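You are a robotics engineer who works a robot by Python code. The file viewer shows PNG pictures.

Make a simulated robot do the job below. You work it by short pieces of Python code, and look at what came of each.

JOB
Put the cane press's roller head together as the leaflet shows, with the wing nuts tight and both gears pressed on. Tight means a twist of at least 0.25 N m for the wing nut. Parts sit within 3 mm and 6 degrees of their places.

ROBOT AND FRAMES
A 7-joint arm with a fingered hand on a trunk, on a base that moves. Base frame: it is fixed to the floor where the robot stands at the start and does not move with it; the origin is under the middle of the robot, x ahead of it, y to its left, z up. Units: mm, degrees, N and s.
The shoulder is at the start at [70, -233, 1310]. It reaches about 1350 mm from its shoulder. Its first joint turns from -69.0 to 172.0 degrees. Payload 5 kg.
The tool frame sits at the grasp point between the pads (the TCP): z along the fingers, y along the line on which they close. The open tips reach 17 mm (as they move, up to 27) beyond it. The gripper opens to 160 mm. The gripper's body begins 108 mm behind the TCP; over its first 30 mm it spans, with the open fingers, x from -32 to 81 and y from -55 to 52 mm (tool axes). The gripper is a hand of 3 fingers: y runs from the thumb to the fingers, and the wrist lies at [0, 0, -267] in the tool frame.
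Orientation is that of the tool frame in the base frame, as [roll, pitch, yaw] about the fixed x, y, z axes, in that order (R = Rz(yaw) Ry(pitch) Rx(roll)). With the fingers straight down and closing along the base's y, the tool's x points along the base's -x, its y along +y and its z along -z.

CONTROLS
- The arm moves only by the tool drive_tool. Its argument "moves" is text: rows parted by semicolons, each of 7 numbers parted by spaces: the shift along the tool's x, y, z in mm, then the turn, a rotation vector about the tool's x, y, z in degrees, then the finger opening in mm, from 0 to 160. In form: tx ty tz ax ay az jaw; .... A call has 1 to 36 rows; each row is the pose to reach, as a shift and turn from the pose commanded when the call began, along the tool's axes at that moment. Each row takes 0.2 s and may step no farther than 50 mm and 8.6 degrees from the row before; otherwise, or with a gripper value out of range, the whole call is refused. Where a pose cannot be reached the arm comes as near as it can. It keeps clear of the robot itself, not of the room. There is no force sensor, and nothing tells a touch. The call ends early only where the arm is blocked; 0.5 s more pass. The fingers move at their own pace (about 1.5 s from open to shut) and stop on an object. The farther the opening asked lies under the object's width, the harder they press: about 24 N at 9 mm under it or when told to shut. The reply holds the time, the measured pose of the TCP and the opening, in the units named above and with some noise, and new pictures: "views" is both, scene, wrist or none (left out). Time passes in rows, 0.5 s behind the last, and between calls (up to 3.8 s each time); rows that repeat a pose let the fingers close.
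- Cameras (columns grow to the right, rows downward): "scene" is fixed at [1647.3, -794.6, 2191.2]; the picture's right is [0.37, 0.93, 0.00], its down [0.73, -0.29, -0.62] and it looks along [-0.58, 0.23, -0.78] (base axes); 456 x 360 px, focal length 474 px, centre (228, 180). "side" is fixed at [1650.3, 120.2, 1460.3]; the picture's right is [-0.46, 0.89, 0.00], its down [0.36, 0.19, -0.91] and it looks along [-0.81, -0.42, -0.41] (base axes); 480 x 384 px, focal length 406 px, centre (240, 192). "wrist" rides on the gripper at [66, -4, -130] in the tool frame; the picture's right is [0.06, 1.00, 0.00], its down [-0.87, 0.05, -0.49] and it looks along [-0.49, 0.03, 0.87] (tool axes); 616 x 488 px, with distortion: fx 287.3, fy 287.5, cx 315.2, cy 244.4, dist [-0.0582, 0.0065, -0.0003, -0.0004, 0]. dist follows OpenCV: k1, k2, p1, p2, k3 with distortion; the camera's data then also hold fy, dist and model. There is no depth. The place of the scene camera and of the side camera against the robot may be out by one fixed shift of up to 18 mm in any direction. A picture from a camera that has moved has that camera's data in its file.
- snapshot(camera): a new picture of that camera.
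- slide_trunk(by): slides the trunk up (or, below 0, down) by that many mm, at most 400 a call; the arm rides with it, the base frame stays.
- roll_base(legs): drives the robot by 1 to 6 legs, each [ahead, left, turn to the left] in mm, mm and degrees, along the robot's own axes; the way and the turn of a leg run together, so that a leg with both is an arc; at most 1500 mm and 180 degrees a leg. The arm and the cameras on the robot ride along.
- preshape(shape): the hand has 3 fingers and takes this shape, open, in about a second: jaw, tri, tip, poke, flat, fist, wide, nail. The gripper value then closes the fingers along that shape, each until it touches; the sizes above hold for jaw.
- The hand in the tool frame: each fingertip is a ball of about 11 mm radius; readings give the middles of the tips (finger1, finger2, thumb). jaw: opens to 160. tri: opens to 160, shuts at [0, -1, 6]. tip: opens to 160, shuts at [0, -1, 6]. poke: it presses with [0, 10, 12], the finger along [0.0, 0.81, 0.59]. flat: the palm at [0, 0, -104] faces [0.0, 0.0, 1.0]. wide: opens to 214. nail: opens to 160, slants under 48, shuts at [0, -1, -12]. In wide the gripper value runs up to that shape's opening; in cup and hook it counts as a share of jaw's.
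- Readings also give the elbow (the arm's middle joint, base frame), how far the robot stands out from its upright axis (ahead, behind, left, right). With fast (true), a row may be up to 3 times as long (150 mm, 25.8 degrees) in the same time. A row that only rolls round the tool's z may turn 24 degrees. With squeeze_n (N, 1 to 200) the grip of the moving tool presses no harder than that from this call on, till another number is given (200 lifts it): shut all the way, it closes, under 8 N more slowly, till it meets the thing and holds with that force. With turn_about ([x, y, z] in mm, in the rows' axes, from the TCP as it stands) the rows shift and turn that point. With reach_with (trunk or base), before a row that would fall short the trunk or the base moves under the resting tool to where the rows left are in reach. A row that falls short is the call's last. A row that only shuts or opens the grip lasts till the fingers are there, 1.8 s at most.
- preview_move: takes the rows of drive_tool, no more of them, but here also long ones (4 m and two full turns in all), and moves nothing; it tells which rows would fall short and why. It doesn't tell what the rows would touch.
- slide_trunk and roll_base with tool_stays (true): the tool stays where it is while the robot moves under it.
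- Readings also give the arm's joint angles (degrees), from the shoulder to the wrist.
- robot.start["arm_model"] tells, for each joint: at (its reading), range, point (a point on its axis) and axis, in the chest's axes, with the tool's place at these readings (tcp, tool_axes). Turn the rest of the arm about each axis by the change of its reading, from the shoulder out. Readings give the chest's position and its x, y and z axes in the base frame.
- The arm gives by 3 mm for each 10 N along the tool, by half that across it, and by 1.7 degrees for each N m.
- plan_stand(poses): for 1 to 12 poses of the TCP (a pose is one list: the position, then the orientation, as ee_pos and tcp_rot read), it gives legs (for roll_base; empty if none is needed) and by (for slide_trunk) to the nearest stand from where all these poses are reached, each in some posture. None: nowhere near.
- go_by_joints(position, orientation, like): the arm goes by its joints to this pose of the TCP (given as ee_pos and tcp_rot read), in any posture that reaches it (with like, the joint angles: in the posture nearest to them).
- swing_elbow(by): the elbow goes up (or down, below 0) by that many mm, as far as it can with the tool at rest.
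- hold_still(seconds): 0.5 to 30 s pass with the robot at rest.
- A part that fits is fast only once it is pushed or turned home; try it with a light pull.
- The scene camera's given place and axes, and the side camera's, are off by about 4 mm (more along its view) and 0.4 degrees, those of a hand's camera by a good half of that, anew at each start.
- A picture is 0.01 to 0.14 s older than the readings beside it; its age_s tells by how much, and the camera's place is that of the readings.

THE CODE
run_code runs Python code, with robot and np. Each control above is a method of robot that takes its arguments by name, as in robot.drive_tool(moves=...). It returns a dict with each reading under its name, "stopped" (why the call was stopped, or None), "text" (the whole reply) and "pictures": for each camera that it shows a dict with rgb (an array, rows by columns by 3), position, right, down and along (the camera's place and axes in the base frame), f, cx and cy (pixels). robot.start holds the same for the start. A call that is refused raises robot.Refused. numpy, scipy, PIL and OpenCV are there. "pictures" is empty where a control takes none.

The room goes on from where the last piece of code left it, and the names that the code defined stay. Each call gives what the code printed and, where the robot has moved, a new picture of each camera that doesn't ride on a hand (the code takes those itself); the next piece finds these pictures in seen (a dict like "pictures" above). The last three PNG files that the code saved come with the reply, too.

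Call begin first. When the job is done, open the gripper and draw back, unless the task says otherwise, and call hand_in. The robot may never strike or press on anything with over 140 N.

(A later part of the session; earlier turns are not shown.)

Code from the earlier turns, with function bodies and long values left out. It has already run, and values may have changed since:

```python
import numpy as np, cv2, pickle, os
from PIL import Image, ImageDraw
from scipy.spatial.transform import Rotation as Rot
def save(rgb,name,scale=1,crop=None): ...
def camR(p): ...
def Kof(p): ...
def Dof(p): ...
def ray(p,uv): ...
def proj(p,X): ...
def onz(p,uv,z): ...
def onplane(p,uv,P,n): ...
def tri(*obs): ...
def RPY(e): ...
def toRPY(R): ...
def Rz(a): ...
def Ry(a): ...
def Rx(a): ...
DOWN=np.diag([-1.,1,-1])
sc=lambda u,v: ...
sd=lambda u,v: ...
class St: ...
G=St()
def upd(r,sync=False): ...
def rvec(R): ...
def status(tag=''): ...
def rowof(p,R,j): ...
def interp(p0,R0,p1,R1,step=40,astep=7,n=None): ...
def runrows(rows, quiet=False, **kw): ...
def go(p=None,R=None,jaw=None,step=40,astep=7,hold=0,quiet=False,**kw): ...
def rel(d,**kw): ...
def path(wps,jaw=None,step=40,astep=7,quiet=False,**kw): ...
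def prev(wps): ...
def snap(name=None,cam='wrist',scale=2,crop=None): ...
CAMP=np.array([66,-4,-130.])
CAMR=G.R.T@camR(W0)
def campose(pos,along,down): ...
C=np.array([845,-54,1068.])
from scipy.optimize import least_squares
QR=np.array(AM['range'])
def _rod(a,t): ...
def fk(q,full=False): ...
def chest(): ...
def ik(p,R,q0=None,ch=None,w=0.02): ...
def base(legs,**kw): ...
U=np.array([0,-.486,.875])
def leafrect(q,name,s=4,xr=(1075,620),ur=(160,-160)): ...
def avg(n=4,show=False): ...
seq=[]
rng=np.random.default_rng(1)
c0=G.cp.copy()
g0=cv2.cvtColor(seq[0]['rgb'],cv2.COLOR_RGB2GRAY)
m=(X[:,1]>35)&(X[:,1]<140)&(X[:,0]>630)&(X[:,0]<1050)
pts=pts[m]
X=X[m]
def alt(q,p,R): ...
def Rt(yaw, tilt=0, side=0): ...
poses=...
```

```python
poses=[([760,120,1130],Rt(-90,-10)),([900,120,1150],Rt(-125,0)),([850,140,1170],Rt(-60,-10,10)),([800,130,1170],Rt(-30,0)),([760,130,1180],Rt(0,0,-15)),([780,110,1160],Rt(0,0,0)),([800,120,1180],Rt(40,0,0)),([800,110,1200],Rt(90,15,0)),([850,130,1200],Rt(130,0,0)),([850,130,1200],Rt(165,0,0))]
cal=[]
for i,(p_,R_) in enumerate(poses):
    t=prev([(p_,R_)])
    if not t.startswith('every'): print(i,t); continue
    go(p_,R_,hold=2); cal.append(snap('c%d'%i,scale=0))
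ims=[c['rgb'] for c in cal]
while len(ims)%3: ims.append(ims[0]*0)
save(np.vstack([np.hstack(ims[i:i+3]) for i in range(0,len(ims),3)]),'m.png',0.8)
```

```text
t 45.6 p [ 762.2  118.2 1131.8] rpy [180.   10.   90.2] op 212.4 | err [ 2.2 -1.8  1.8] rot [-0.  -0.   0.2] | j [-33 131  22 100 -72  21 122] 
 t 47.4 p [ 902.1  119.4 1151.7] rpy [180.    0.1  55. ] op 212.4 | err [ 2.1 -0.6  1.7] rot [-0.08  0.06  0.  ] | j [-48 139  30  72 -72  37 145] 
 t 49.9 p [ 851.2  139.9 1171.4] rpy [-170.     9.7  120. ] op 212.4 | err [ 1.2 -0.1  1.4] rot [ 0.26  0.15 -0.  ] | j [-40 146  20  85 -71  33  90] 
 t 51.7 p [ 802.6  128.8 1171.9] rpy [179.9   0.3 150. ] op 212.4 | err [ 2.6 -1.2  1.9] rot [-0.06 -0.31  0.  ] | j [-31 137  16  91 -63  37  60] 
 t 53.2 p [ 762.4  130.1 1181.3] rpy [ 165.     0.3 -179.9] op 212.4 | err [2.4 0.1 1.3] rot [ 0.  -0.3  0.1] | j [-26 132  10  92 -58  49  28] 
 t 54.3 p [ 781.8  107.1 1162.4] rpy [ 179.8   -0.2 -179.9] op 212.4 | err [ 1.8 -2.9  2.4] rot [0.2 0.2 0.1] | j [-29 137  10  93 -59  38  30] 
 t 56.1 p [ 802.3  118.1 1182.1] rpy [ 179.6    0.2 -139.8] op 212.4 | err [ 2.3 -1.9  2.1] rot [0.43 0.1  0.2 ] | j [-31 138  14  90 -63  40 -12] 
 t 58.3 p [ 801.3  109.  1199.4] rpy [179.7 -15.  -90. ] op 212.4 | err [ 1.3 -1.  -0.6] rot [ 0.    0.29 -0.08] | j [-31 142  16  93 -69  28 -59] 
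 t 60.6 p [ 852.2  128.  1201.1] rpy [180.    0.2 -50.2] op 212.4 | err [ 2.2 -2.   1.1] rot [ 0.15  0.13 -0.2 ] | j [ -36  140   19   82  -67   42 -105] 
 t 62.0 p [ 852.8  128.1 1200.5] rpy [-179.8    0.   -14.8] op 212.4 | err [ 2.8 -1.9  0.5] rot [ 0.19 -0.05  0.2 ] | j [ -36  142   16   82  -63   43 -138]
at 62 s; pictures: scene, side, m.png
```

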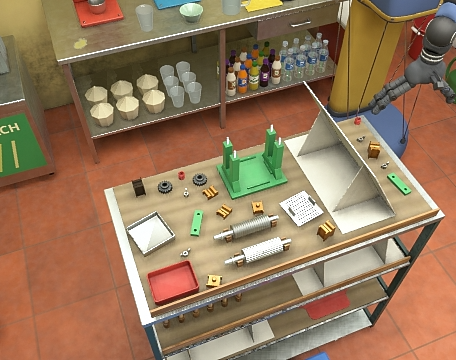

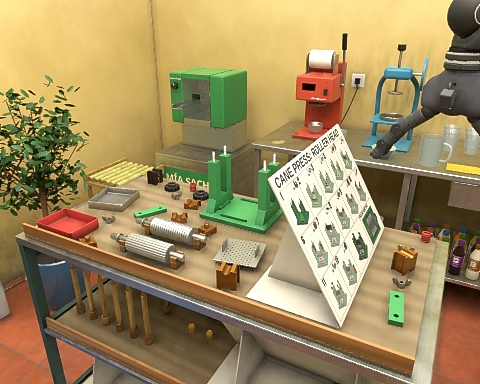

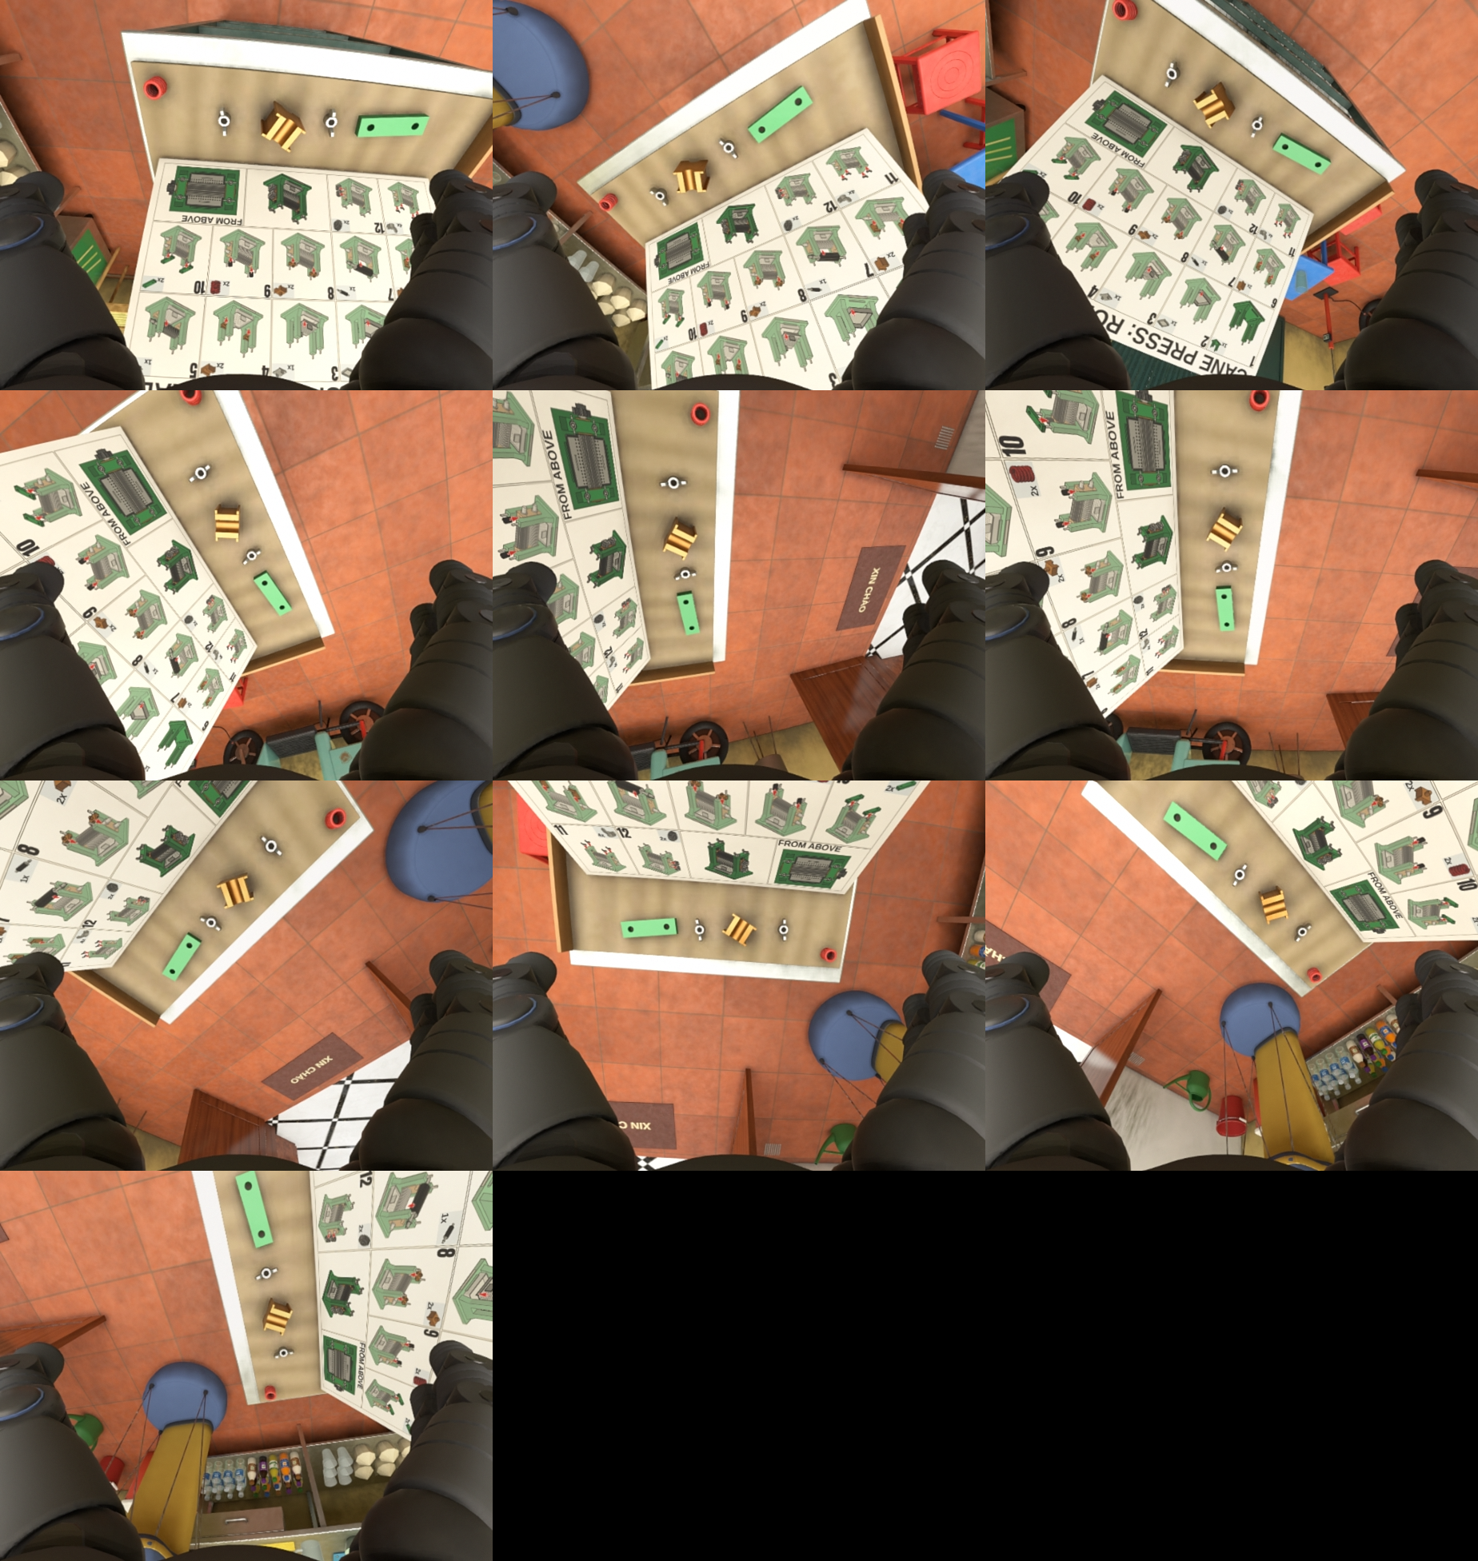

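```python
import time
from scipy.sparse import lil_matrix
names=['l0','l1','l2','l3','l4','l5','l6','a3']+['c%d'%i for i in range(10)]
PP=[G.pics[n] for n in names]
s_=1.5
xs=np.arange(1075,620,-1/s_); us=np.arange(160,-160,-1/s_)
XX=np.array([[0,C[1],C[2]]])[None]+xs[None,:,None]*np.array([1,0,0])+us[:,None,None]*U
def rectm(q):
    uv=proj(q,XX.reshape(-1,3)).reshape(len(us),len(xs),2).astype(np.float32)
    g=cv2.cvtColor(q['rgb'],cv2.COLOR_RGB2GRAY)
    dark=cv2.morphologyEx((cv2.GaussianBlur(q['rgb'].max(2),(5,5),0)<95).astype(np.uint8),cv2.MORPH_OPEN,np.ones((41,41),np.uint8))
    m=1-cv2.dilate(dark,np.ones((15,15),np.uint8))
    Xc=(XX-q['position'])@camR(q); ok=(np.abs(Xc[...,0]/Xc[...,2])<1.2)&(np.abs(Xc[...,1]/Xc[...,2])<1)&(Xc[...,2]>0)
    return cv2.remap(g,uv[...,0],uv[...,1],cv2.INTER_CUBIC),cv2.remap(m,uv[...,0],uv[...,1],cv2.INTER_NEAREST)*ok,uv
RR=[rectm(q) for q in PP]
ref=2; obs=[];P3=[]
for ref in [0,1,3]:
  g0,m0,_=RR[ref]; mm=cv2.erode(m0.astype(np.uint8),np.ones((41,41),np.uint8),borderValue=0)
  mm[:30]=0;mm[-30:]=0;mm[:,:40]=0;mm[:,-40:]=0
  pts=cv2.goodFeaturesToTrack(g0,50,0.03,25,mask=mm,blockSize=9)[:,0].astype(int)
  h=16;w=14
  for x,y in pts:
    T=g0[y-h:y+h+1,x-h:x+h+1]; o=[]
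    for i,(g,m,uv) in enumerate(RR):
        if y-h-w<0 or x-h-w<0 or y+h+w+1>g.shape[0] or x+h+w+1>g.shape[1]: continue
        if m[y-h:y+h+1,x-h:x+h+1].min()==0: continue
        c=cv2.matchTemplate(g[y-h-w:y+h+w+1,x-h-w:x+h+w+1],T,cv2.TM_CCOEFF_NORMED)
        iy,ix=np.unravel_index(c.argmax(),c.shape)
        if c.max()<0.8 or min(iy,ix)==0 or max(iy,ix)==2*w: continue
        dx=(c[iy,ix-1]-c[iy,ix+1])/(2*(c[iy,ix-1]-2*c[iy,ix]+c[iy,ix+1]));dy=(c[iy-1,ix]-c[iy+1,ix])/(2*(c[iy-1,ix]-2*c[iy,ix]+c[iy+1,ix]))
        fx,fy=x+ix-w+dx,y+iy-w+dy
        Xw=np.array([1075-fx/s_,C[1],C[2]])+(160-fy/s_)*U
        o.append((i,proj(PP[i],Xw)[0]))
    if len(o)>=5:
        k=len(P3);P3.append(XX[y,x]);obs+=[(i,k,*u) for i,u in o]
obs=np.array(obs);P3=np.array(P3);print(len(P3),np.bincount(obs[:,0].astype(int)))
# nominal mount from all readings
allq=[q for q in G.pics.values() if 'tcp' in q]+seq
CP0=np.mean([q['tR'].T@(q['position']-q['tcp']) for q in allq],0); CR0=Rot.from_matrix([q['tR'].T@camR(q) for q in allq]).mean().as_matrix()
print(CP0,CR0, np.std([q['tR'].T@(q['position']-q['tcp']) for q in allq],0))
def toolpose(q):
    R2=camR(q)@CR0.T; R=Rot.from_matrix([q['tR'],R2]).mean().as_matrix(); p2=q['position']-R@CP0
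    return (q['tcp']+p2)/2,R
TP=[toolpose(q) for q in PP]
K=Kof(PP[0]);Dd=Dof(PP[0])
def pj(Xc,K=K):
    x=Xc[:,0]/Xc[:,2];y=Xc[:,1]/Xc[:,2];r2=x*x+y*y;k1,k2,p1,p2,_=Dd;f=1+k1*r2+k2*r2*r2
    return np.c_[K[0,0]*(x*f+2*p1*x*y+p2*(r2+2*x*x))+K[0,2],K[1,1]*(y*f+p1*(r2+2*y*y)+2*p2*x*y)+K[1,2]]
n=len(PP);ii=obs[:,0].astype(int);kk=obs[:,1].astype(int)
tp=np.array([t[0] for t in TP]);tR=np.array([t[1] for t in TP])
def res(x,freeK):
    he=x[:6];K2=K.copy()
    K2[0,0]+=x[6];K2[1,1]+=x[6];K2[0,2]+=x[7];K2[1,2]+=x[8]
    d=x[9:9+6*n].reshape(n,6);X=P3+x[9+6*n:].reshape(-1,3)
    R=Rot.from_rotvec(d[:,3:],degrees=True).as_matrix()@tR;p=tp+d[:,:3]
    Rc=R@(Rot.from_rotvec(he[3:],degrees=True).as_matrix()@CR0);pc=p+R@(CP0+he[:3])
    Xc=np.einsum('nij,ni->nj',Rc[ii],X[kk]-pc[ii])
    e=(pj(Xc,K2)-obs[:,2:])/0.25
    e=e/np.sqrt(np.sqrt(1+(e**2).sum(1,keepdims=True)/4))
    return np.r_[e.ravel(),(d[:,:3]/0.5).ravel(),(d[:,3:]/0.06).ravel(),he[:3]/3,he[3:]/0.4,x[6:9]/(2 if freeK else 1e-3)]
for freeK in [False,True]:
    t=time.time();sol=least_squares(res,np.zeros(9+6*n+3*len(P3)),args=(freeK,),max_nfev=12)
    cov=np.linalg.inv(sol.jac.T@sol.jac)
    print(sol.x[:9],np.sqrt(np.diag(cov))[:9],'rms',np.sqrt(np.mean(sol.fun[:2*len(obs)]**2))*.25,time.time()-t)
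    print(np.std(sol.x[9:9+6*n].reshape(n,6),0))
    if not freeK: solA=sol
```

```text
118 [103  55  72  58  51  48  44  37  86  74 105  88  23  28  12  28   1  19]
[  66.46   -3.53 -130.27] [[ 0.06 -0.87 -0.49]
 [ 1.    0.05  0.03]
 [-0.   -0.49  0.87]] [0.83 0.8  0.69]
[ 0.01  2.9   2.9  -0.19  0.25  0.18  0.   -0.   -0.  ] [0.22 0.22 0.88 0.03 0.03 0.07 0.   0.   0.  ] rms 0.16231881195996561 3.1074721813201904
[0.5  0.34 0.42 0.02 0.06 0.04]
[ 0.17  2.71  2.9  -0.16  0.31  0.2   0.14 -0.34 -0.46] [0.25 0.25 0.91 0.04 0.05 0.07 0.31 0.27 0.32] rms 0.1619524414478351 2.8055315017700195
[0.5  0.34 0.42 0.02 0.06 0.04]
at 62 s; pictures: none, as the robot has not moved
```

```python
HE=solA.x[:6].copy(); CAMP=CP0+HE[:3]; CAMR=Rot.from_rotvec(HE[3:],degrees=True).as_matrix()@CR0
lib3=r'''
def toolpose(q):
    R2=q['rawR']@CR0.T; R=Rot.from_matrix([q['tR'],R2]).mean().as_matrix(); p2=q['rawp']-R@CP0
    return (q['tcp']+p2)/2,R
def setpose(q,p,R):
    q['P']=np.array(p);q['R']=R;q['position']=p+R@CAMP;q['right'],q['down'],q['along']=(R@CAMR).T;return q
def fix(q):
    if 'rawp' not in q: q['rawp']=np.array(q['position']);q['rawR']=camR(q)
    return setpose(q,*toolpose(q))
def snap(name=None,cam='wrist',scale=2,crop=None):
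    r=robot.snapshot(camera=cam); p=r['pictures'][cam]; p['tcp']=G.p.copy(); p['tR']=G.R.copy(); p['cp']=G.cp.copy(); p['cR']=G.cR.copy()
    p['tips']=np.array(G.L['fingertips']); p['op']=G.L['opening']
    if cam=='wrist': fix(p)
    if name:
        G.pics[name]=p
        if scale: save(p['rgb'],name+'.png',scale,crop)
    return p
def toolcam(q):
    a=dict(q); return setpose(a,np.zeros(3),np.eye(3))
def view(q,name,scale=2,crop=None,lines=(),pts=(),grid=False,gamma=1):
    rgb=q['rgb'] if gamma==1 else (255*(q['rgb']/255.)**gamma).astype(np.uint8)
    im=Image.fromarray(rgb); x0,y0=0,0
    if crop: crop=[int(c) for c in crop]; im=im.crop(crop);x0,y0=crop[:2]
    im=im.resize((int(im.width*scale),int(im.height*scale)),Image.BICUBIC); d=ImageDraw.Draw(im)
    tr=lambda uv:[((u-x0+.5)*scale-.5,(v-y0+.5)*scale-.5) for u,v in uv]
    for L in lines:
        col=(0,255,255)
        if isinstance(L,tuple): L,col=L
        L=np.array(L,float); L=np.concatenate([np.linspace(L[i],L[i+1],6) for i in range(len(L)-1)])
        d.line(tr(proj(q,L)),fill=col,width=1)
    for X in pts:
        u,v=tr(proj(q,X))[0]; d.line([u-5,v,u+5,v],fill=(255,0,255)); d.line([u,v-5,u,v+5],fill=(255,0,255))
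    if grid:
        for u in range((x0//grid+1)*grid,int(x0+im.width/scale),grid):
            a=tr([(u,0)])[0][0]; d.line([a,0,a,8],fill=(255,255,0)); d.text((a+2,8),str(u),fill=(255,255,0))
        for v in range((y0//grid+1)*grid,int(y0+im.height/scale),grid):
            a=tr([(0,v)])[0][1]; d.line([0,a,8,a],fill=(255,255,0)); d.text((10,a-5),str(v),fill=(255,255,0))
    if name: im.save(name)
    return im
def circ(c,r,n=(0,0,1),k=24):
    n=np.array(n,float);n/=np.linalg.norm(n);a=np.cross(n,[1,0,0] if abs(n[0])<.9 else [0,1,0]);a/=np.linalg.norm(a);b=np.cross(n,a)
    t=np.linspace(0,2*np.pi,k+1)[:,None];return np.array(c)+r*(np.cos(t)*a+np.sin(t)*b)
def tipcircs(q,r=11):
    return [circ(q['P']+q['R']@t,r,q['P']+q['R']@t-q['position']) for t in q['tips']]
def ortho(q,c,z,half=60,s=5,yaw=0,lines=(),ticks=10,gamma=1):
    # top view on plane z: up = +x, left = +y (turned by yaw)
    hx,hy=(half,half) if np.isscalar(half) else half
    a=(np.arange(int(2*hx*s))+.5)/s-hx; b=(np.arange(int(2*hy*s))+.5)/s-hy
    A,B=np.meshgrid(-a,-b,indexing='ij'); Rr=Rz(yaw)
    X=np.stack([A,B,0*A],-1)@Rr.T+[c[0],c[1],z]
    uv=proj(q,X.reshape(-1,3)).reshape(len(a),len(b),2).astype(np.float32)
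    rgb=q['rgb'] if gamma==1 else (255*(q['rgb']/255.)**gamma).astype(np.uint8)
    im=Image.fromarray(cv2.remap(rgb,uv[...,0],uv[...,1],cv2.INTER_CUBIC)); d=ImageDraw.Draw(im)
    def tr(P):
        P=np.array(P,float); 
        if P.shape[1]==3:
            o=q['position']; P=o+(P-o)*((z-o[2])/(P[:,2]-o[2]))[:,None]
        P=(P[:,:2]-np.array(c[:2]))@Rr[:2,:2]; return [((hy-y)*s-.5,(hx-x)*s-.5) for x,y in P]
    for L in lines:
        col=(0,255,255)
        if isinstance(L,tuple): L,col=L
        d.line(tr(L),fill=col,width=1)
    if ticks:
        for t in range(-int(hy//ticks)*ticks,int(hy)+1,ticks):
            u=(hy-t)*s; d.line([u,0,u,6],fill=(255,255,0)); d.text((u+2,6),str(t),fill=(255,255,0))
        for t in range(-int(hx//ticks)*ticks,int(hx)+1,ticks):
            u=(hx-t)*s; d.line([0,u,6,u],fill=(255,255,0)); d.text((8,u-5),str(t),fill=(255,255,0))
    return im
def sheet(ims,name,cols=3):
    w=max(i.width for i in ims);h=max(i.height for i in ims);rows=-(-len(ims)//cols)
    S=Image.new('RGB',(w*min(cols,len(ims)),h*rows))
    for k,i in enumerate(ims): S.paste(i,((k%cols)*w,(k//cols)*h))
    S.save(name)
def Rt(yaw,tilt=0,side=0): return Rz(yaw)@DOWN@Ry(tilt)@Rx(side)
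def shape(s,jaw=160):
    r=robot.preshape(shape=s); upd(r); G.jaw=214 if s=='wide' else 160
def trim(k=1.0,rot=True):
    # free air only: pull the book-kept pose toward the readings
    q=snap(); G.cp=G.cp+k*(q['P']-G.cp)
    if rot: G.cR=Rot.from_rotvec(k*rvec(q['R']@G.cR.T),degrees=True).as_matrix()@G.cR
    return q
'''
open('lib3.py','w').write(lib3); exec(lib3)
for k,q in G.pics.items():
    if 'tcp' in q: fix(q)
for q in seq: fix(q)
G.cp+=np.mean([q['P']-q['cp'] for q in cal],0)
go([780,130,1200],Rt(80));go([760,130,1200],Rt(0))
ims=[]
for sh,j in [('jaw',40),('tip',30),('nail',30),('tri',30)]:
    shape(sh); go(jaw=j,hold=2); q=snap('t_'+sh,scale=0); print(sh,q['tips'].tolist()); ims.append(view(q,None,2.5,(160,130,470,488),tipcircs(q),gamma=.6))
sheet(ims,'m.png',2)
shape('jaw')
```

```text
t 65.1 p [ 779.4  128.1 1199.2] rpy [-179.9    0.   -99.8] op 212.4 | err [-0.6 -1.9 -0.8] rot [-0.02 -0.1   0.2 ] | j [-30 133  22  92 -72  35 -54] 
 t 68.0 p [ 758.7  130.4 1200. ] rpy [179.9  -0.1 180. ] op 212.4 | err [-1.3  0.4  0. ] rot [ 0.1  0.1 -0. ] | j [-27 131  20  95 -73  34  27] 
 t 72.0 p [ 758.8  130.1 1199.9] rpy [ 179.7   -0.2 -179.9] op 39.5 | err [-1.2  0.1 -0.1] rot [0.3 0.2 0.1] | j [-27 131  20  95 -73  34  27] 
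jaw [[15.6, 30.7, 5.3], [-14.9, 29.5, 6.5], [0.2, -31.8, 5.3]]
 t 76.1 p [ 758.8  130.1 1199.9] rpy [ 179.7   -0.2 -179.9] op 30.7 | err [-1.2  0.1 -0.1] rot [0.3 0.2 0.1] | j [-27 131  20  95 -73  34  27] 
tip [[14.3, 25.1, 6.3], [-15.4, 24.6, 6.1], [0.1, -26.6, 5.3]]
 t 80.0 p [ 758.8  130.1 1199.9] rpy [ 179.7   -0.2 -179.9] op 30.1 | err [-1.2  0.1 -0.1] rot [0.3 0.2 0.1] | j [-27 131  20  95 -73  34  27] 
nail [[15.4, 25.6, -11.3], [-14.9, 24.5, -11.7], [-0.3, -26.3, -13.1]]
 t 84.2 p [ 758.8  130.1 1199.9] rpy [ 179.7   -0.2 -179.9] op 30.2 | err [-1.2  0.1 -0.1] rot [0.3 0.2 0.1] | j [-27 131  20  95 -73  34  27] 
tri [[14.9, 24.6, 6.3], [-15.2, 25.1, 5.4], [0.5, -27.3, 5.2]]
at 85 s; pictures: scene, side, m.png
```

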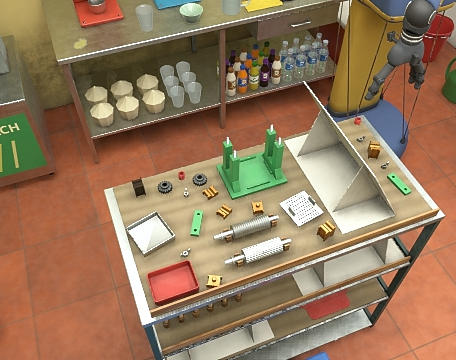

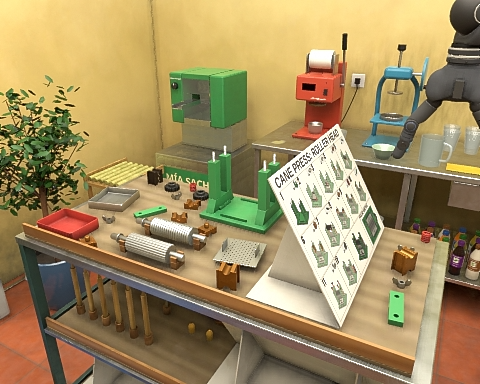

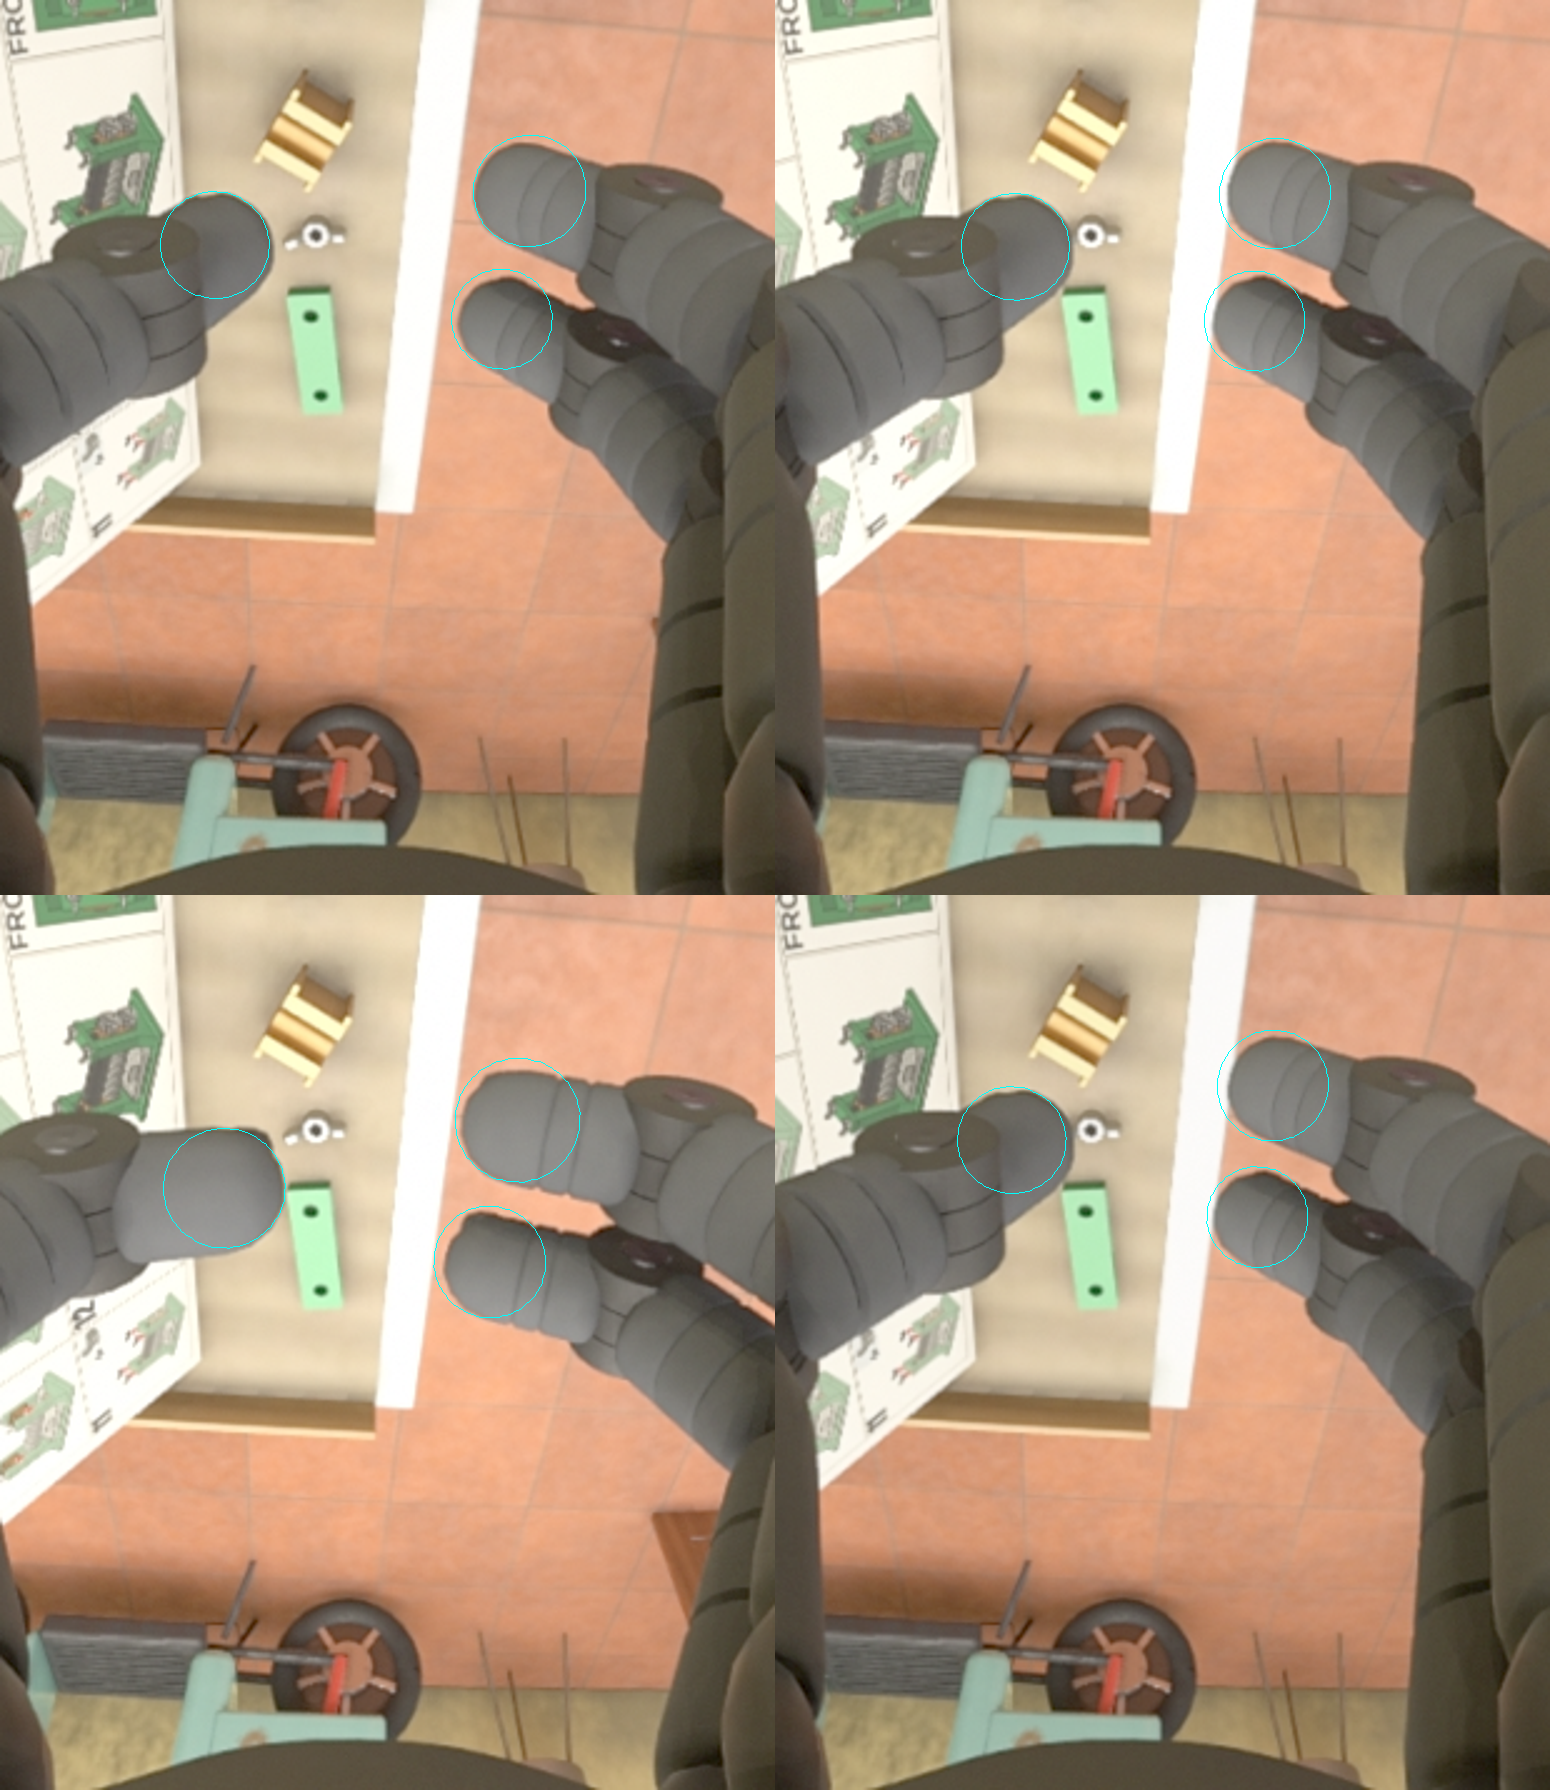

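```python
for cz in [1310,1450]:
  for z in [950,1150]:
    print('chest z',cz,'tcp z',z,' (margin in deg to nearest limit j1..j6)')
    for x in [550,700,850,1000]:
        row=[]
        for y in range(-1100,101,100):
            best=-1
            q,e,pts=ik([x,y,z],DOWN,[-30,125,20,90,-60,35,30],(np.array([0,0,cz]),np.eye(3)),w=0.05)
            row.append('%4d'%(np.min(np.r_[q-QR[:,0],QR[:,1]-q]) if e<2 else -1))
        print(x,' '.join(row))
print('   ',' '.join('%4d'%y for y in range(-1100,101,100)))
```

```text
chest z 1310 tcp z 950  (margin in deg to nearest limit j1..j6)
550   11   29   29   28   25   22   19   14   10    1   -1   -1   -1
700   -1    2   13   19   21   20   16   11    4    1   -1   -1   -1
850   -1   -1   -1    1    4    6    5    1   -1   -1   -1   -1   -1
1000   -1   -1   -1   -1   -1   -1   -1   -1   -1   -1   -1   -1   -1
chest z 1310 tcp z 1150  (margin in deg to nearest limit j1..j6)
550   19   21   18   16   14   11   12   15   11    2    1   -1   -1
700   -1   12   14   17   17   16   14    9    4    1   -1   -1   -1
850   -1   -1    3    3    4    4    2    1    1   -1   -1   -1   -1
1000   -1   -1   -1   -1   -1   -1   -1   -1   -1   -1   -1   -1   -1
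chest z 1450 tcp z 950  (margin in deg to nearest limit j1..j6)
550   -1    9   21   26   25   19   13    7    2   -1   -1   -1   -1
700   -1   -1   -1    3    5    5    3    1    1   -1   -1   -1   -1
850   -1   -1   -1   -1   -1   -1   -1   -1   -1   -1   -1   -1   -1
1000   -1   -1   -1   -1   -1   -1   -1   -1   -1   -1   -1   -1   -1
chest z 1450 tcp z 1150  (margin in deg to nearest limit j1..j6)
550   17   28   26   25   22   19   19   13   10    1   -1   -1   -1
700   -1    8   18   22   22   20   16   11    4    1   -1   -1   -1
850   -1   -1   -1    5    9    8    5    1    1   -1   -1   -1   -1
1000   -1   -1   -1   -1   -1   -1   -1   -1   -1   -1   -1   -1   -1
    -1100 -1000 -900 -800 -700 -600 -500 -400 -300 -200 -100    0  100
at 85 s; pictures: none, as the robot has not moved
```

```python
go([600,130,1310],Rt(0))
def base_to(x,y,h=0,**kw):
    X,Y,H=G.L['robot x, y, heading']; d=Rz(-H)@np.array([x-X,y-Y,0])
    r=robot.roll_base(legs=[[float(d[0]),float(d[1]),float(h-H)]],**kw); upd(r)
    if r['stopped']: print('STOP',r['stopped'])
    r=robot.hold_still(seconds=0.6); upd(r,True); trim(); status('base'); print('   xyh',r['robot x, y, heading'],'chest',r['chest position'],r['stands out'])
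base_to(60,250)
base_to(250,250)
snap('b0')
```

```text
t 87.4 p [ 596.2  130.1 1310.9] rpy [179.8  -0.2 180. ] op 159.2 | err [-3.8  0.1  0.9] rot [ 0.2  0.2 -0. ] | j [  0 135   2 109 -74  43  26] 
base t 91.9 p [ 607.6 -353.7 1310.1] rpy [ 179.7   -0.2 -179.7] op 159.2 | err [0.21 0.27 0.16] rot [ 0.06  0.05 -0.02] | j [  0 135   2 109 -74  43  26] 
   xyh [62.3, 255.7, -0.3] chest [64.1, 246.9, 1310.4] [607.0, 280.0, 280.0, 733.0]
base t 94.3 p [ 791.3 -357.8 1312.2] rpy [ 179.7   -0.1 -179.6] op 159.2 | err [-0.47 -0.08  0.48] rot [ 0.05  0.02 -0.01] | j [  1 135   2 110 -74  43  26] 
   xyh [242.5, 253.4, -0.1] chest [249.0, 242.9, 1311.1] [605.0, 280.0, 280.0, 732.0]
at 94 s; pictures: scene, side, b0.png
```

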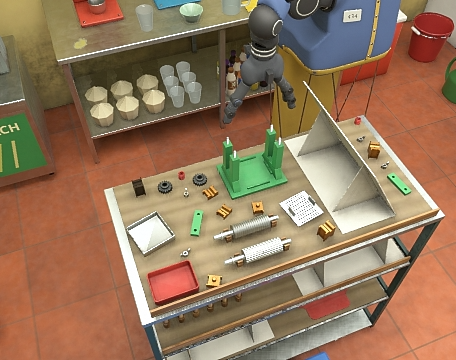

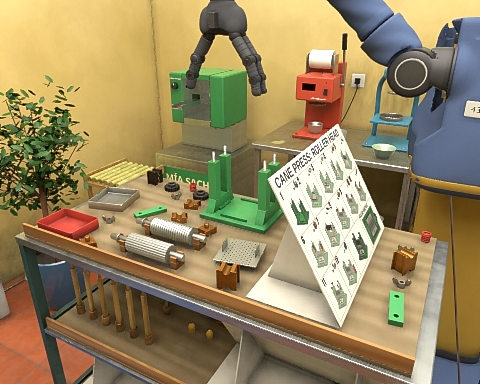

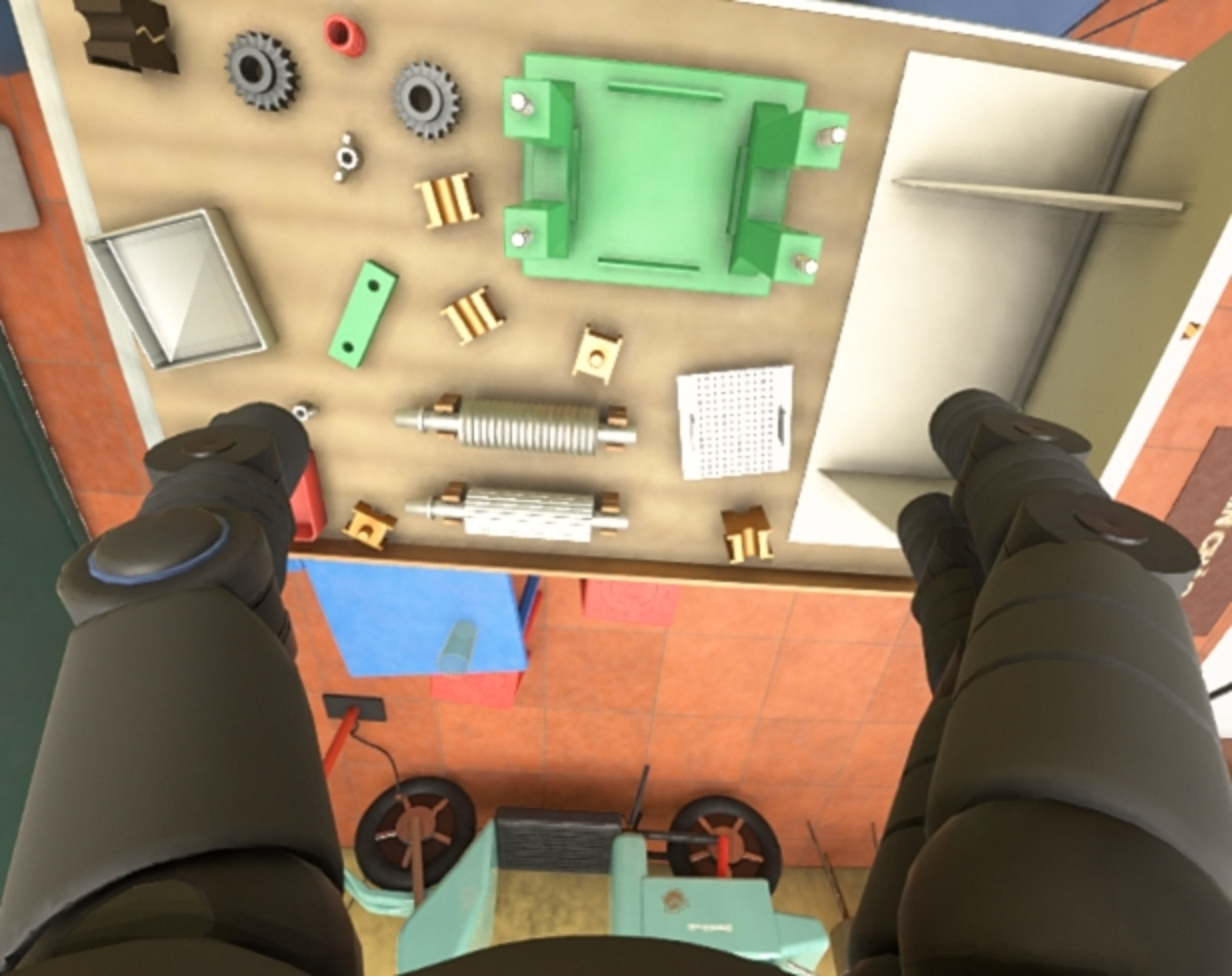

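```python
go([660,-341,1170],Rt(0,-5),hold=1); snap('f0')
go([735,-341,1165],Rt(0),hold=1); snap('f1',scale=0)
go([735,-380,1165],Rt(90),hold=1); snap('f2')
go([780,-341,1165],Rt(175),hold=1); snap('f3',scale=0)
go([735,-341,1165],Rt(40),hold=1);
go([735,-320,1165],Rt(-90),hold=1); snap('f4')
go([735,-341,1165],Rt(0),hold=1)
```

```text
t 96.7 p [ 662.1 -343.2 1167.4] rpy [-179.9    4.7  179.9] op 159.2 | err [ 2.1 -2.2 -2.6] rot [-0.1   0.3  -0.11] | j [ 24 126 -20 133 -67  26  36] 
 t 97.9 p [ 737.1 -341.8 1162.3] rpy [-179.9    0.   179.8] op 159.2 | err [ 2.1 -0.8 -2.7] rot [-0.1  0.  -0.2] | j [  5 124  -5 124 -70  28  36] 
 t 100.9 p [ 738.5 -381.8 1162.3] rpy [179.9   0.2 -89.7] op 159.2 | err [ 3.5 -1.8 -2.7] rot [0.2 0.1 0.3] | j [  5 130 -13 121 -62  30 -58] 
 t 104.1 p [ 782.  -343.2 1163.9] rpy [179.8   0.3  -4.6] op 159.2 | err [ 2.  -2.2 -1.1] rot [-0.17  0.32  0.4 ] | j [  -4  135   -7  120  -56   32 -137] 
 t 108.4 p [ 736.7 -343.2 1162.9] rpy [ 180.    -0.1 -140.1] op 159.2 | err [ 1.7 -2.2 -2.1] rot [-0.06  0.08 -0.1 ] | j [  5 124  -4 124 -70  28  -4] 
 t 113.0 p [ 737.1 -322.  1164.9] rpy [-179.9   -0.1   90.2] op 159.2 | err [ 2.1 -2.  -0.1] rot [0.1 0.1 0.2] | j [  3 126  -4 126 -67  29 129] 
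 t 116.2 p [ 736.8 -342.3 1163.1] rpy [ 179.9    0.  -179.9] op 159.2 | err [ 1.8 -1.3 -1.9] rot [0.1 0.  0.1] | j [  4 132 -10 124 -60  30  37]
at 116 s; pictures: scene, side, f0.png, f2.png, f4.png
```

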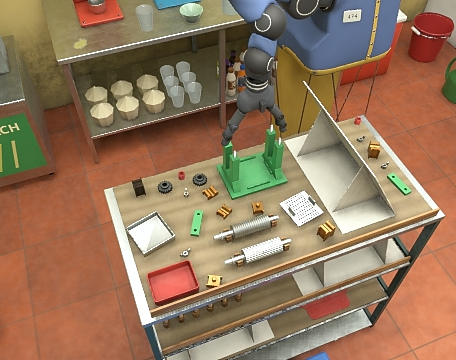

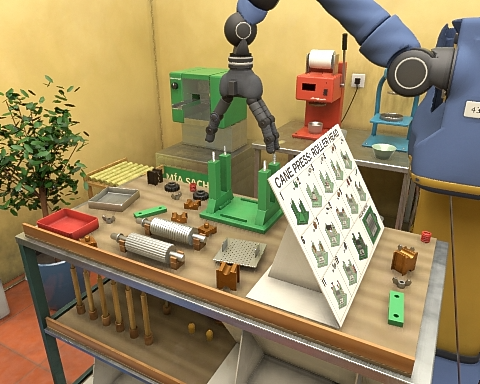

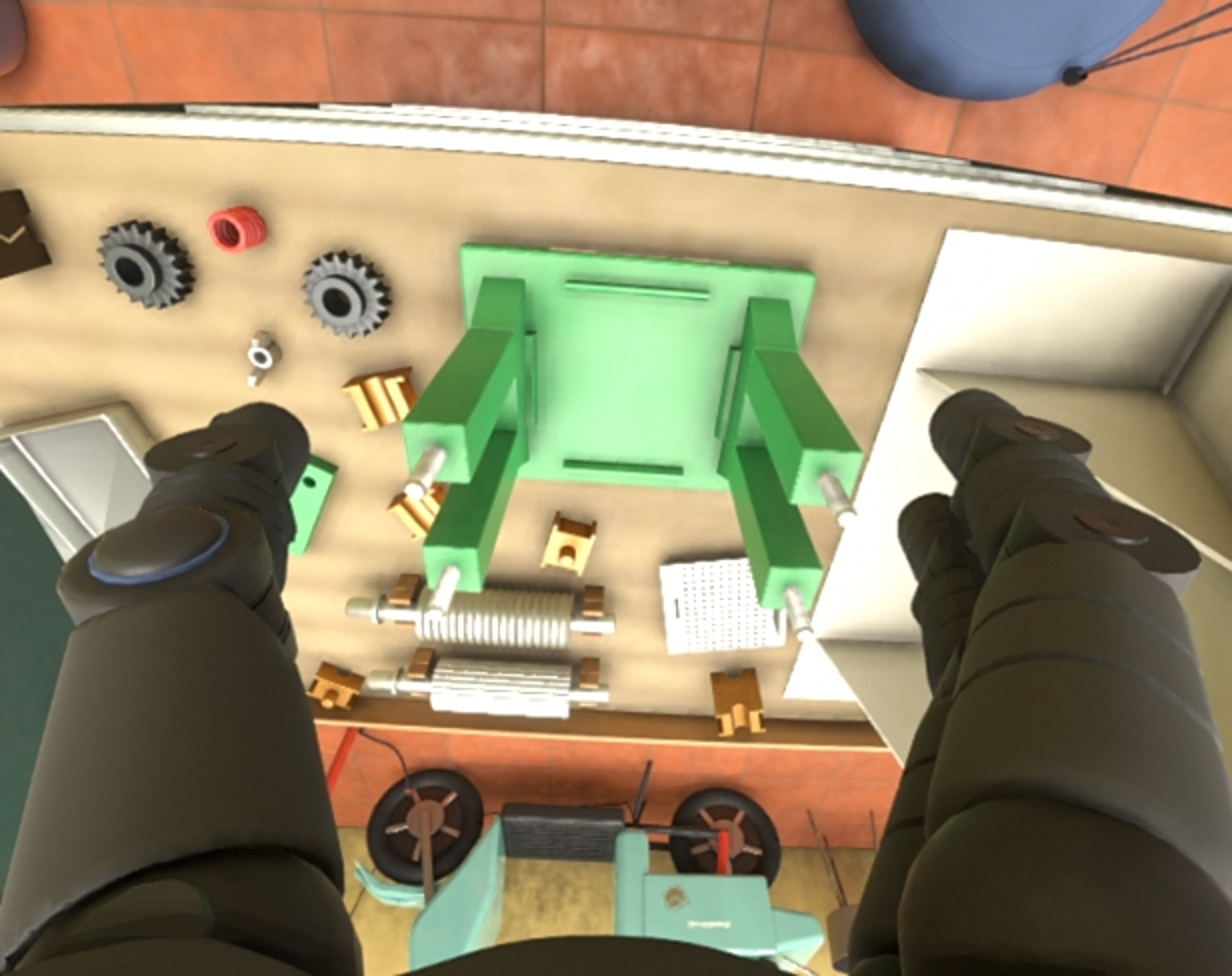

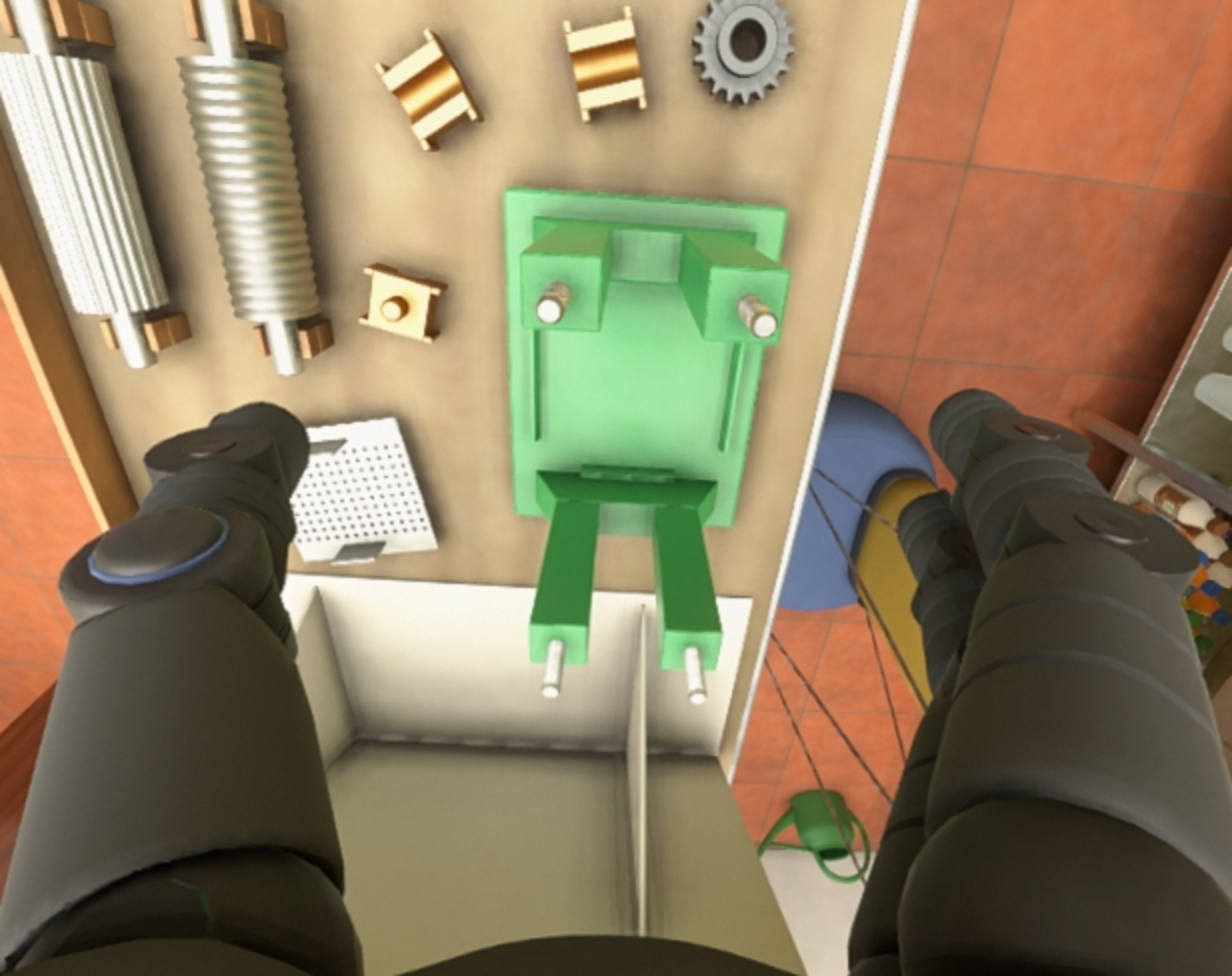

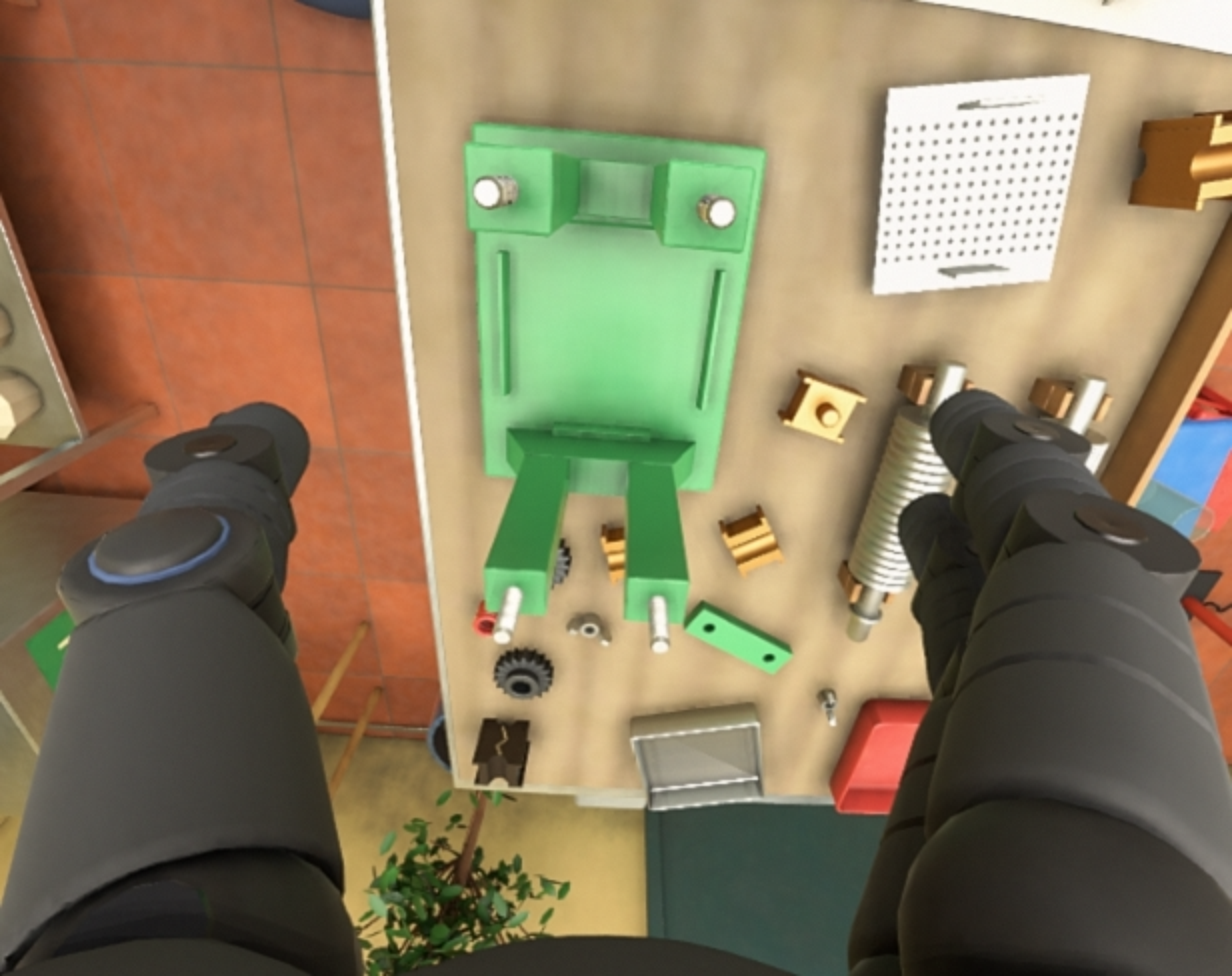

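```python
P_=G.pics
def T2(**kw):
    return tri(*[(P_[k],((u+.5)/2-.5,(v+.5)/2-.5)) for k,(u,v) in kw.items()])
for n,kw in [('stud n-',dict(f0=(417,489),f2=(763,323),f4=(503,636),b0=(518,100))),('stud f-',dict(f0=(437,611),f2=(549,311),f4=(660,646),b0=(518,238))),
 ('stud n+',dict(f0=(846,518),f2=(697,696),f4=(487,191),b0=(838,135))),('stud f+',dict(f0=(804,633),f2=(551,690),f4=(720,212),b0=(810,266))),
 ('base n-',dict(f0=(461,244),f2=(787,209),f4=(486,473))),('base n+',dict(f0=(816,274),f2=(731,526),f4=(474,124))),('base f-',dict(f2=(505,191),f4=(711,489))),('base f+',dict(f2=(516,513),f4=(767,150))),
 ('post n- outer corner(-x,-y)',dict(f0=(404,421),f2=(788,271),f4=(486,614))),('post n- (-x,+y)',dict(f0=(465,426),f2=(780,344),f4=(486,566))),
 ('post n- (+x,+y)',dict(f0=(470,482),f2=(702,338),f4=(546,571))),
 ('sill - (+x,-y)',dict(f2=(613,230),f4=(627,496))),('sill - (-x,+y)',dict(f2=(681,283),f4=(571,457))),
 ('rib n -',dict(f0=(566,285),f4=(507,394))),('rib n +',dict(f0=(710,294),f4=(503,252),f2=(724,450))),('rib f +',dict(f0=(682,471),f4=(721,270),f2=(536,439))),('rib f -',dict(f0=(565,464),f4=(702,408))),
 ('rib - n',dict(f0=(533,332),f4=(553,428))),('rib + n',dict(f0=(736,348),f2=(674,474))),
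 ('stand corner',dict(f0=(947,230),f2=(752,598),b0=(910,52))),
 ('peg',dict(f0=(567,561),f2=(393,309),f4=(829,418),b0=(597,358))),
 ('gear1 hole',dict(f0=(338,303),f2=(749,40),b0=(421,99))),
 ]:
    print(n,*T2(**kw))
```

```text
stud n- [ 698.15 -411.43 1128.46] [1.14 1.34 1.4  1.18]
stud f- [ 757.69 -412.05 1128.98] [1.42 0.74 1.62 0.74]
stud n+ [ 700.39 -261.39 1128.79] [0.73 1.51 0.12 1.28]
stud f+ [ 759.97 -262.51 1128.84] [0.65 1.41 0.62 1.08]
base n- [ 653.06 -435.29  955.64] [1.04 0.56 0.65]
base n+ [ 656.45 -237.14  959.18] [0.38 1.68 1.38]
base f- [ 801.19 -434.95  962.97] [0.12 0.12]
base f+ [ 803.46 -239.6   960.85] [1.95 1.95]
post n- outer corner(-x,-y) [ 686.32 -423.07 1103.32] [1.94 1.31 1.9 ]
post n- (-x,+y) [ 686.37 -399.88 1102.69] [0.96 0.98 0.37]
post n- (+x,+y) [ 711.45 -400.39 1102.65] [0.81 0.42 0.6 ]
sill - (+x,-y) [ 744.86 -422.68  999.51] [0.6 0.6]
sill - (-x,+y) [ 711.02 -400.51  997.14] [1.16 1.16]
rib n - [ 670.41 -376.08  964.89] [0.66 0.66]
rib n + [ 670.25 -296.3   964.4 ] [0.86 1.16 1.32]
rib f + [ 787.35 -298.36  965.59] [0.93 1.6  1.2 ]
rib f - [ 787.78 -377.81  963.55] [1.26 1.26]
rib - n [ 697.88 -395.35  966.48] [1.13 1.13]
rib + n [ 699.4  -277.4   965.63] [1.18 1.18]
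stand corner [ 628.62 -164.29  948.56] [1.15 3.34 2.84]
peg [ 861.56 -374.77  976.09] [0.65 0.47 1.29 0.46]
gear1 hole [ 686.06 -506.18  963.92] [0.41 0.76 0.7 ]
at 116 s; pictures: none, as the robot has not moved
```

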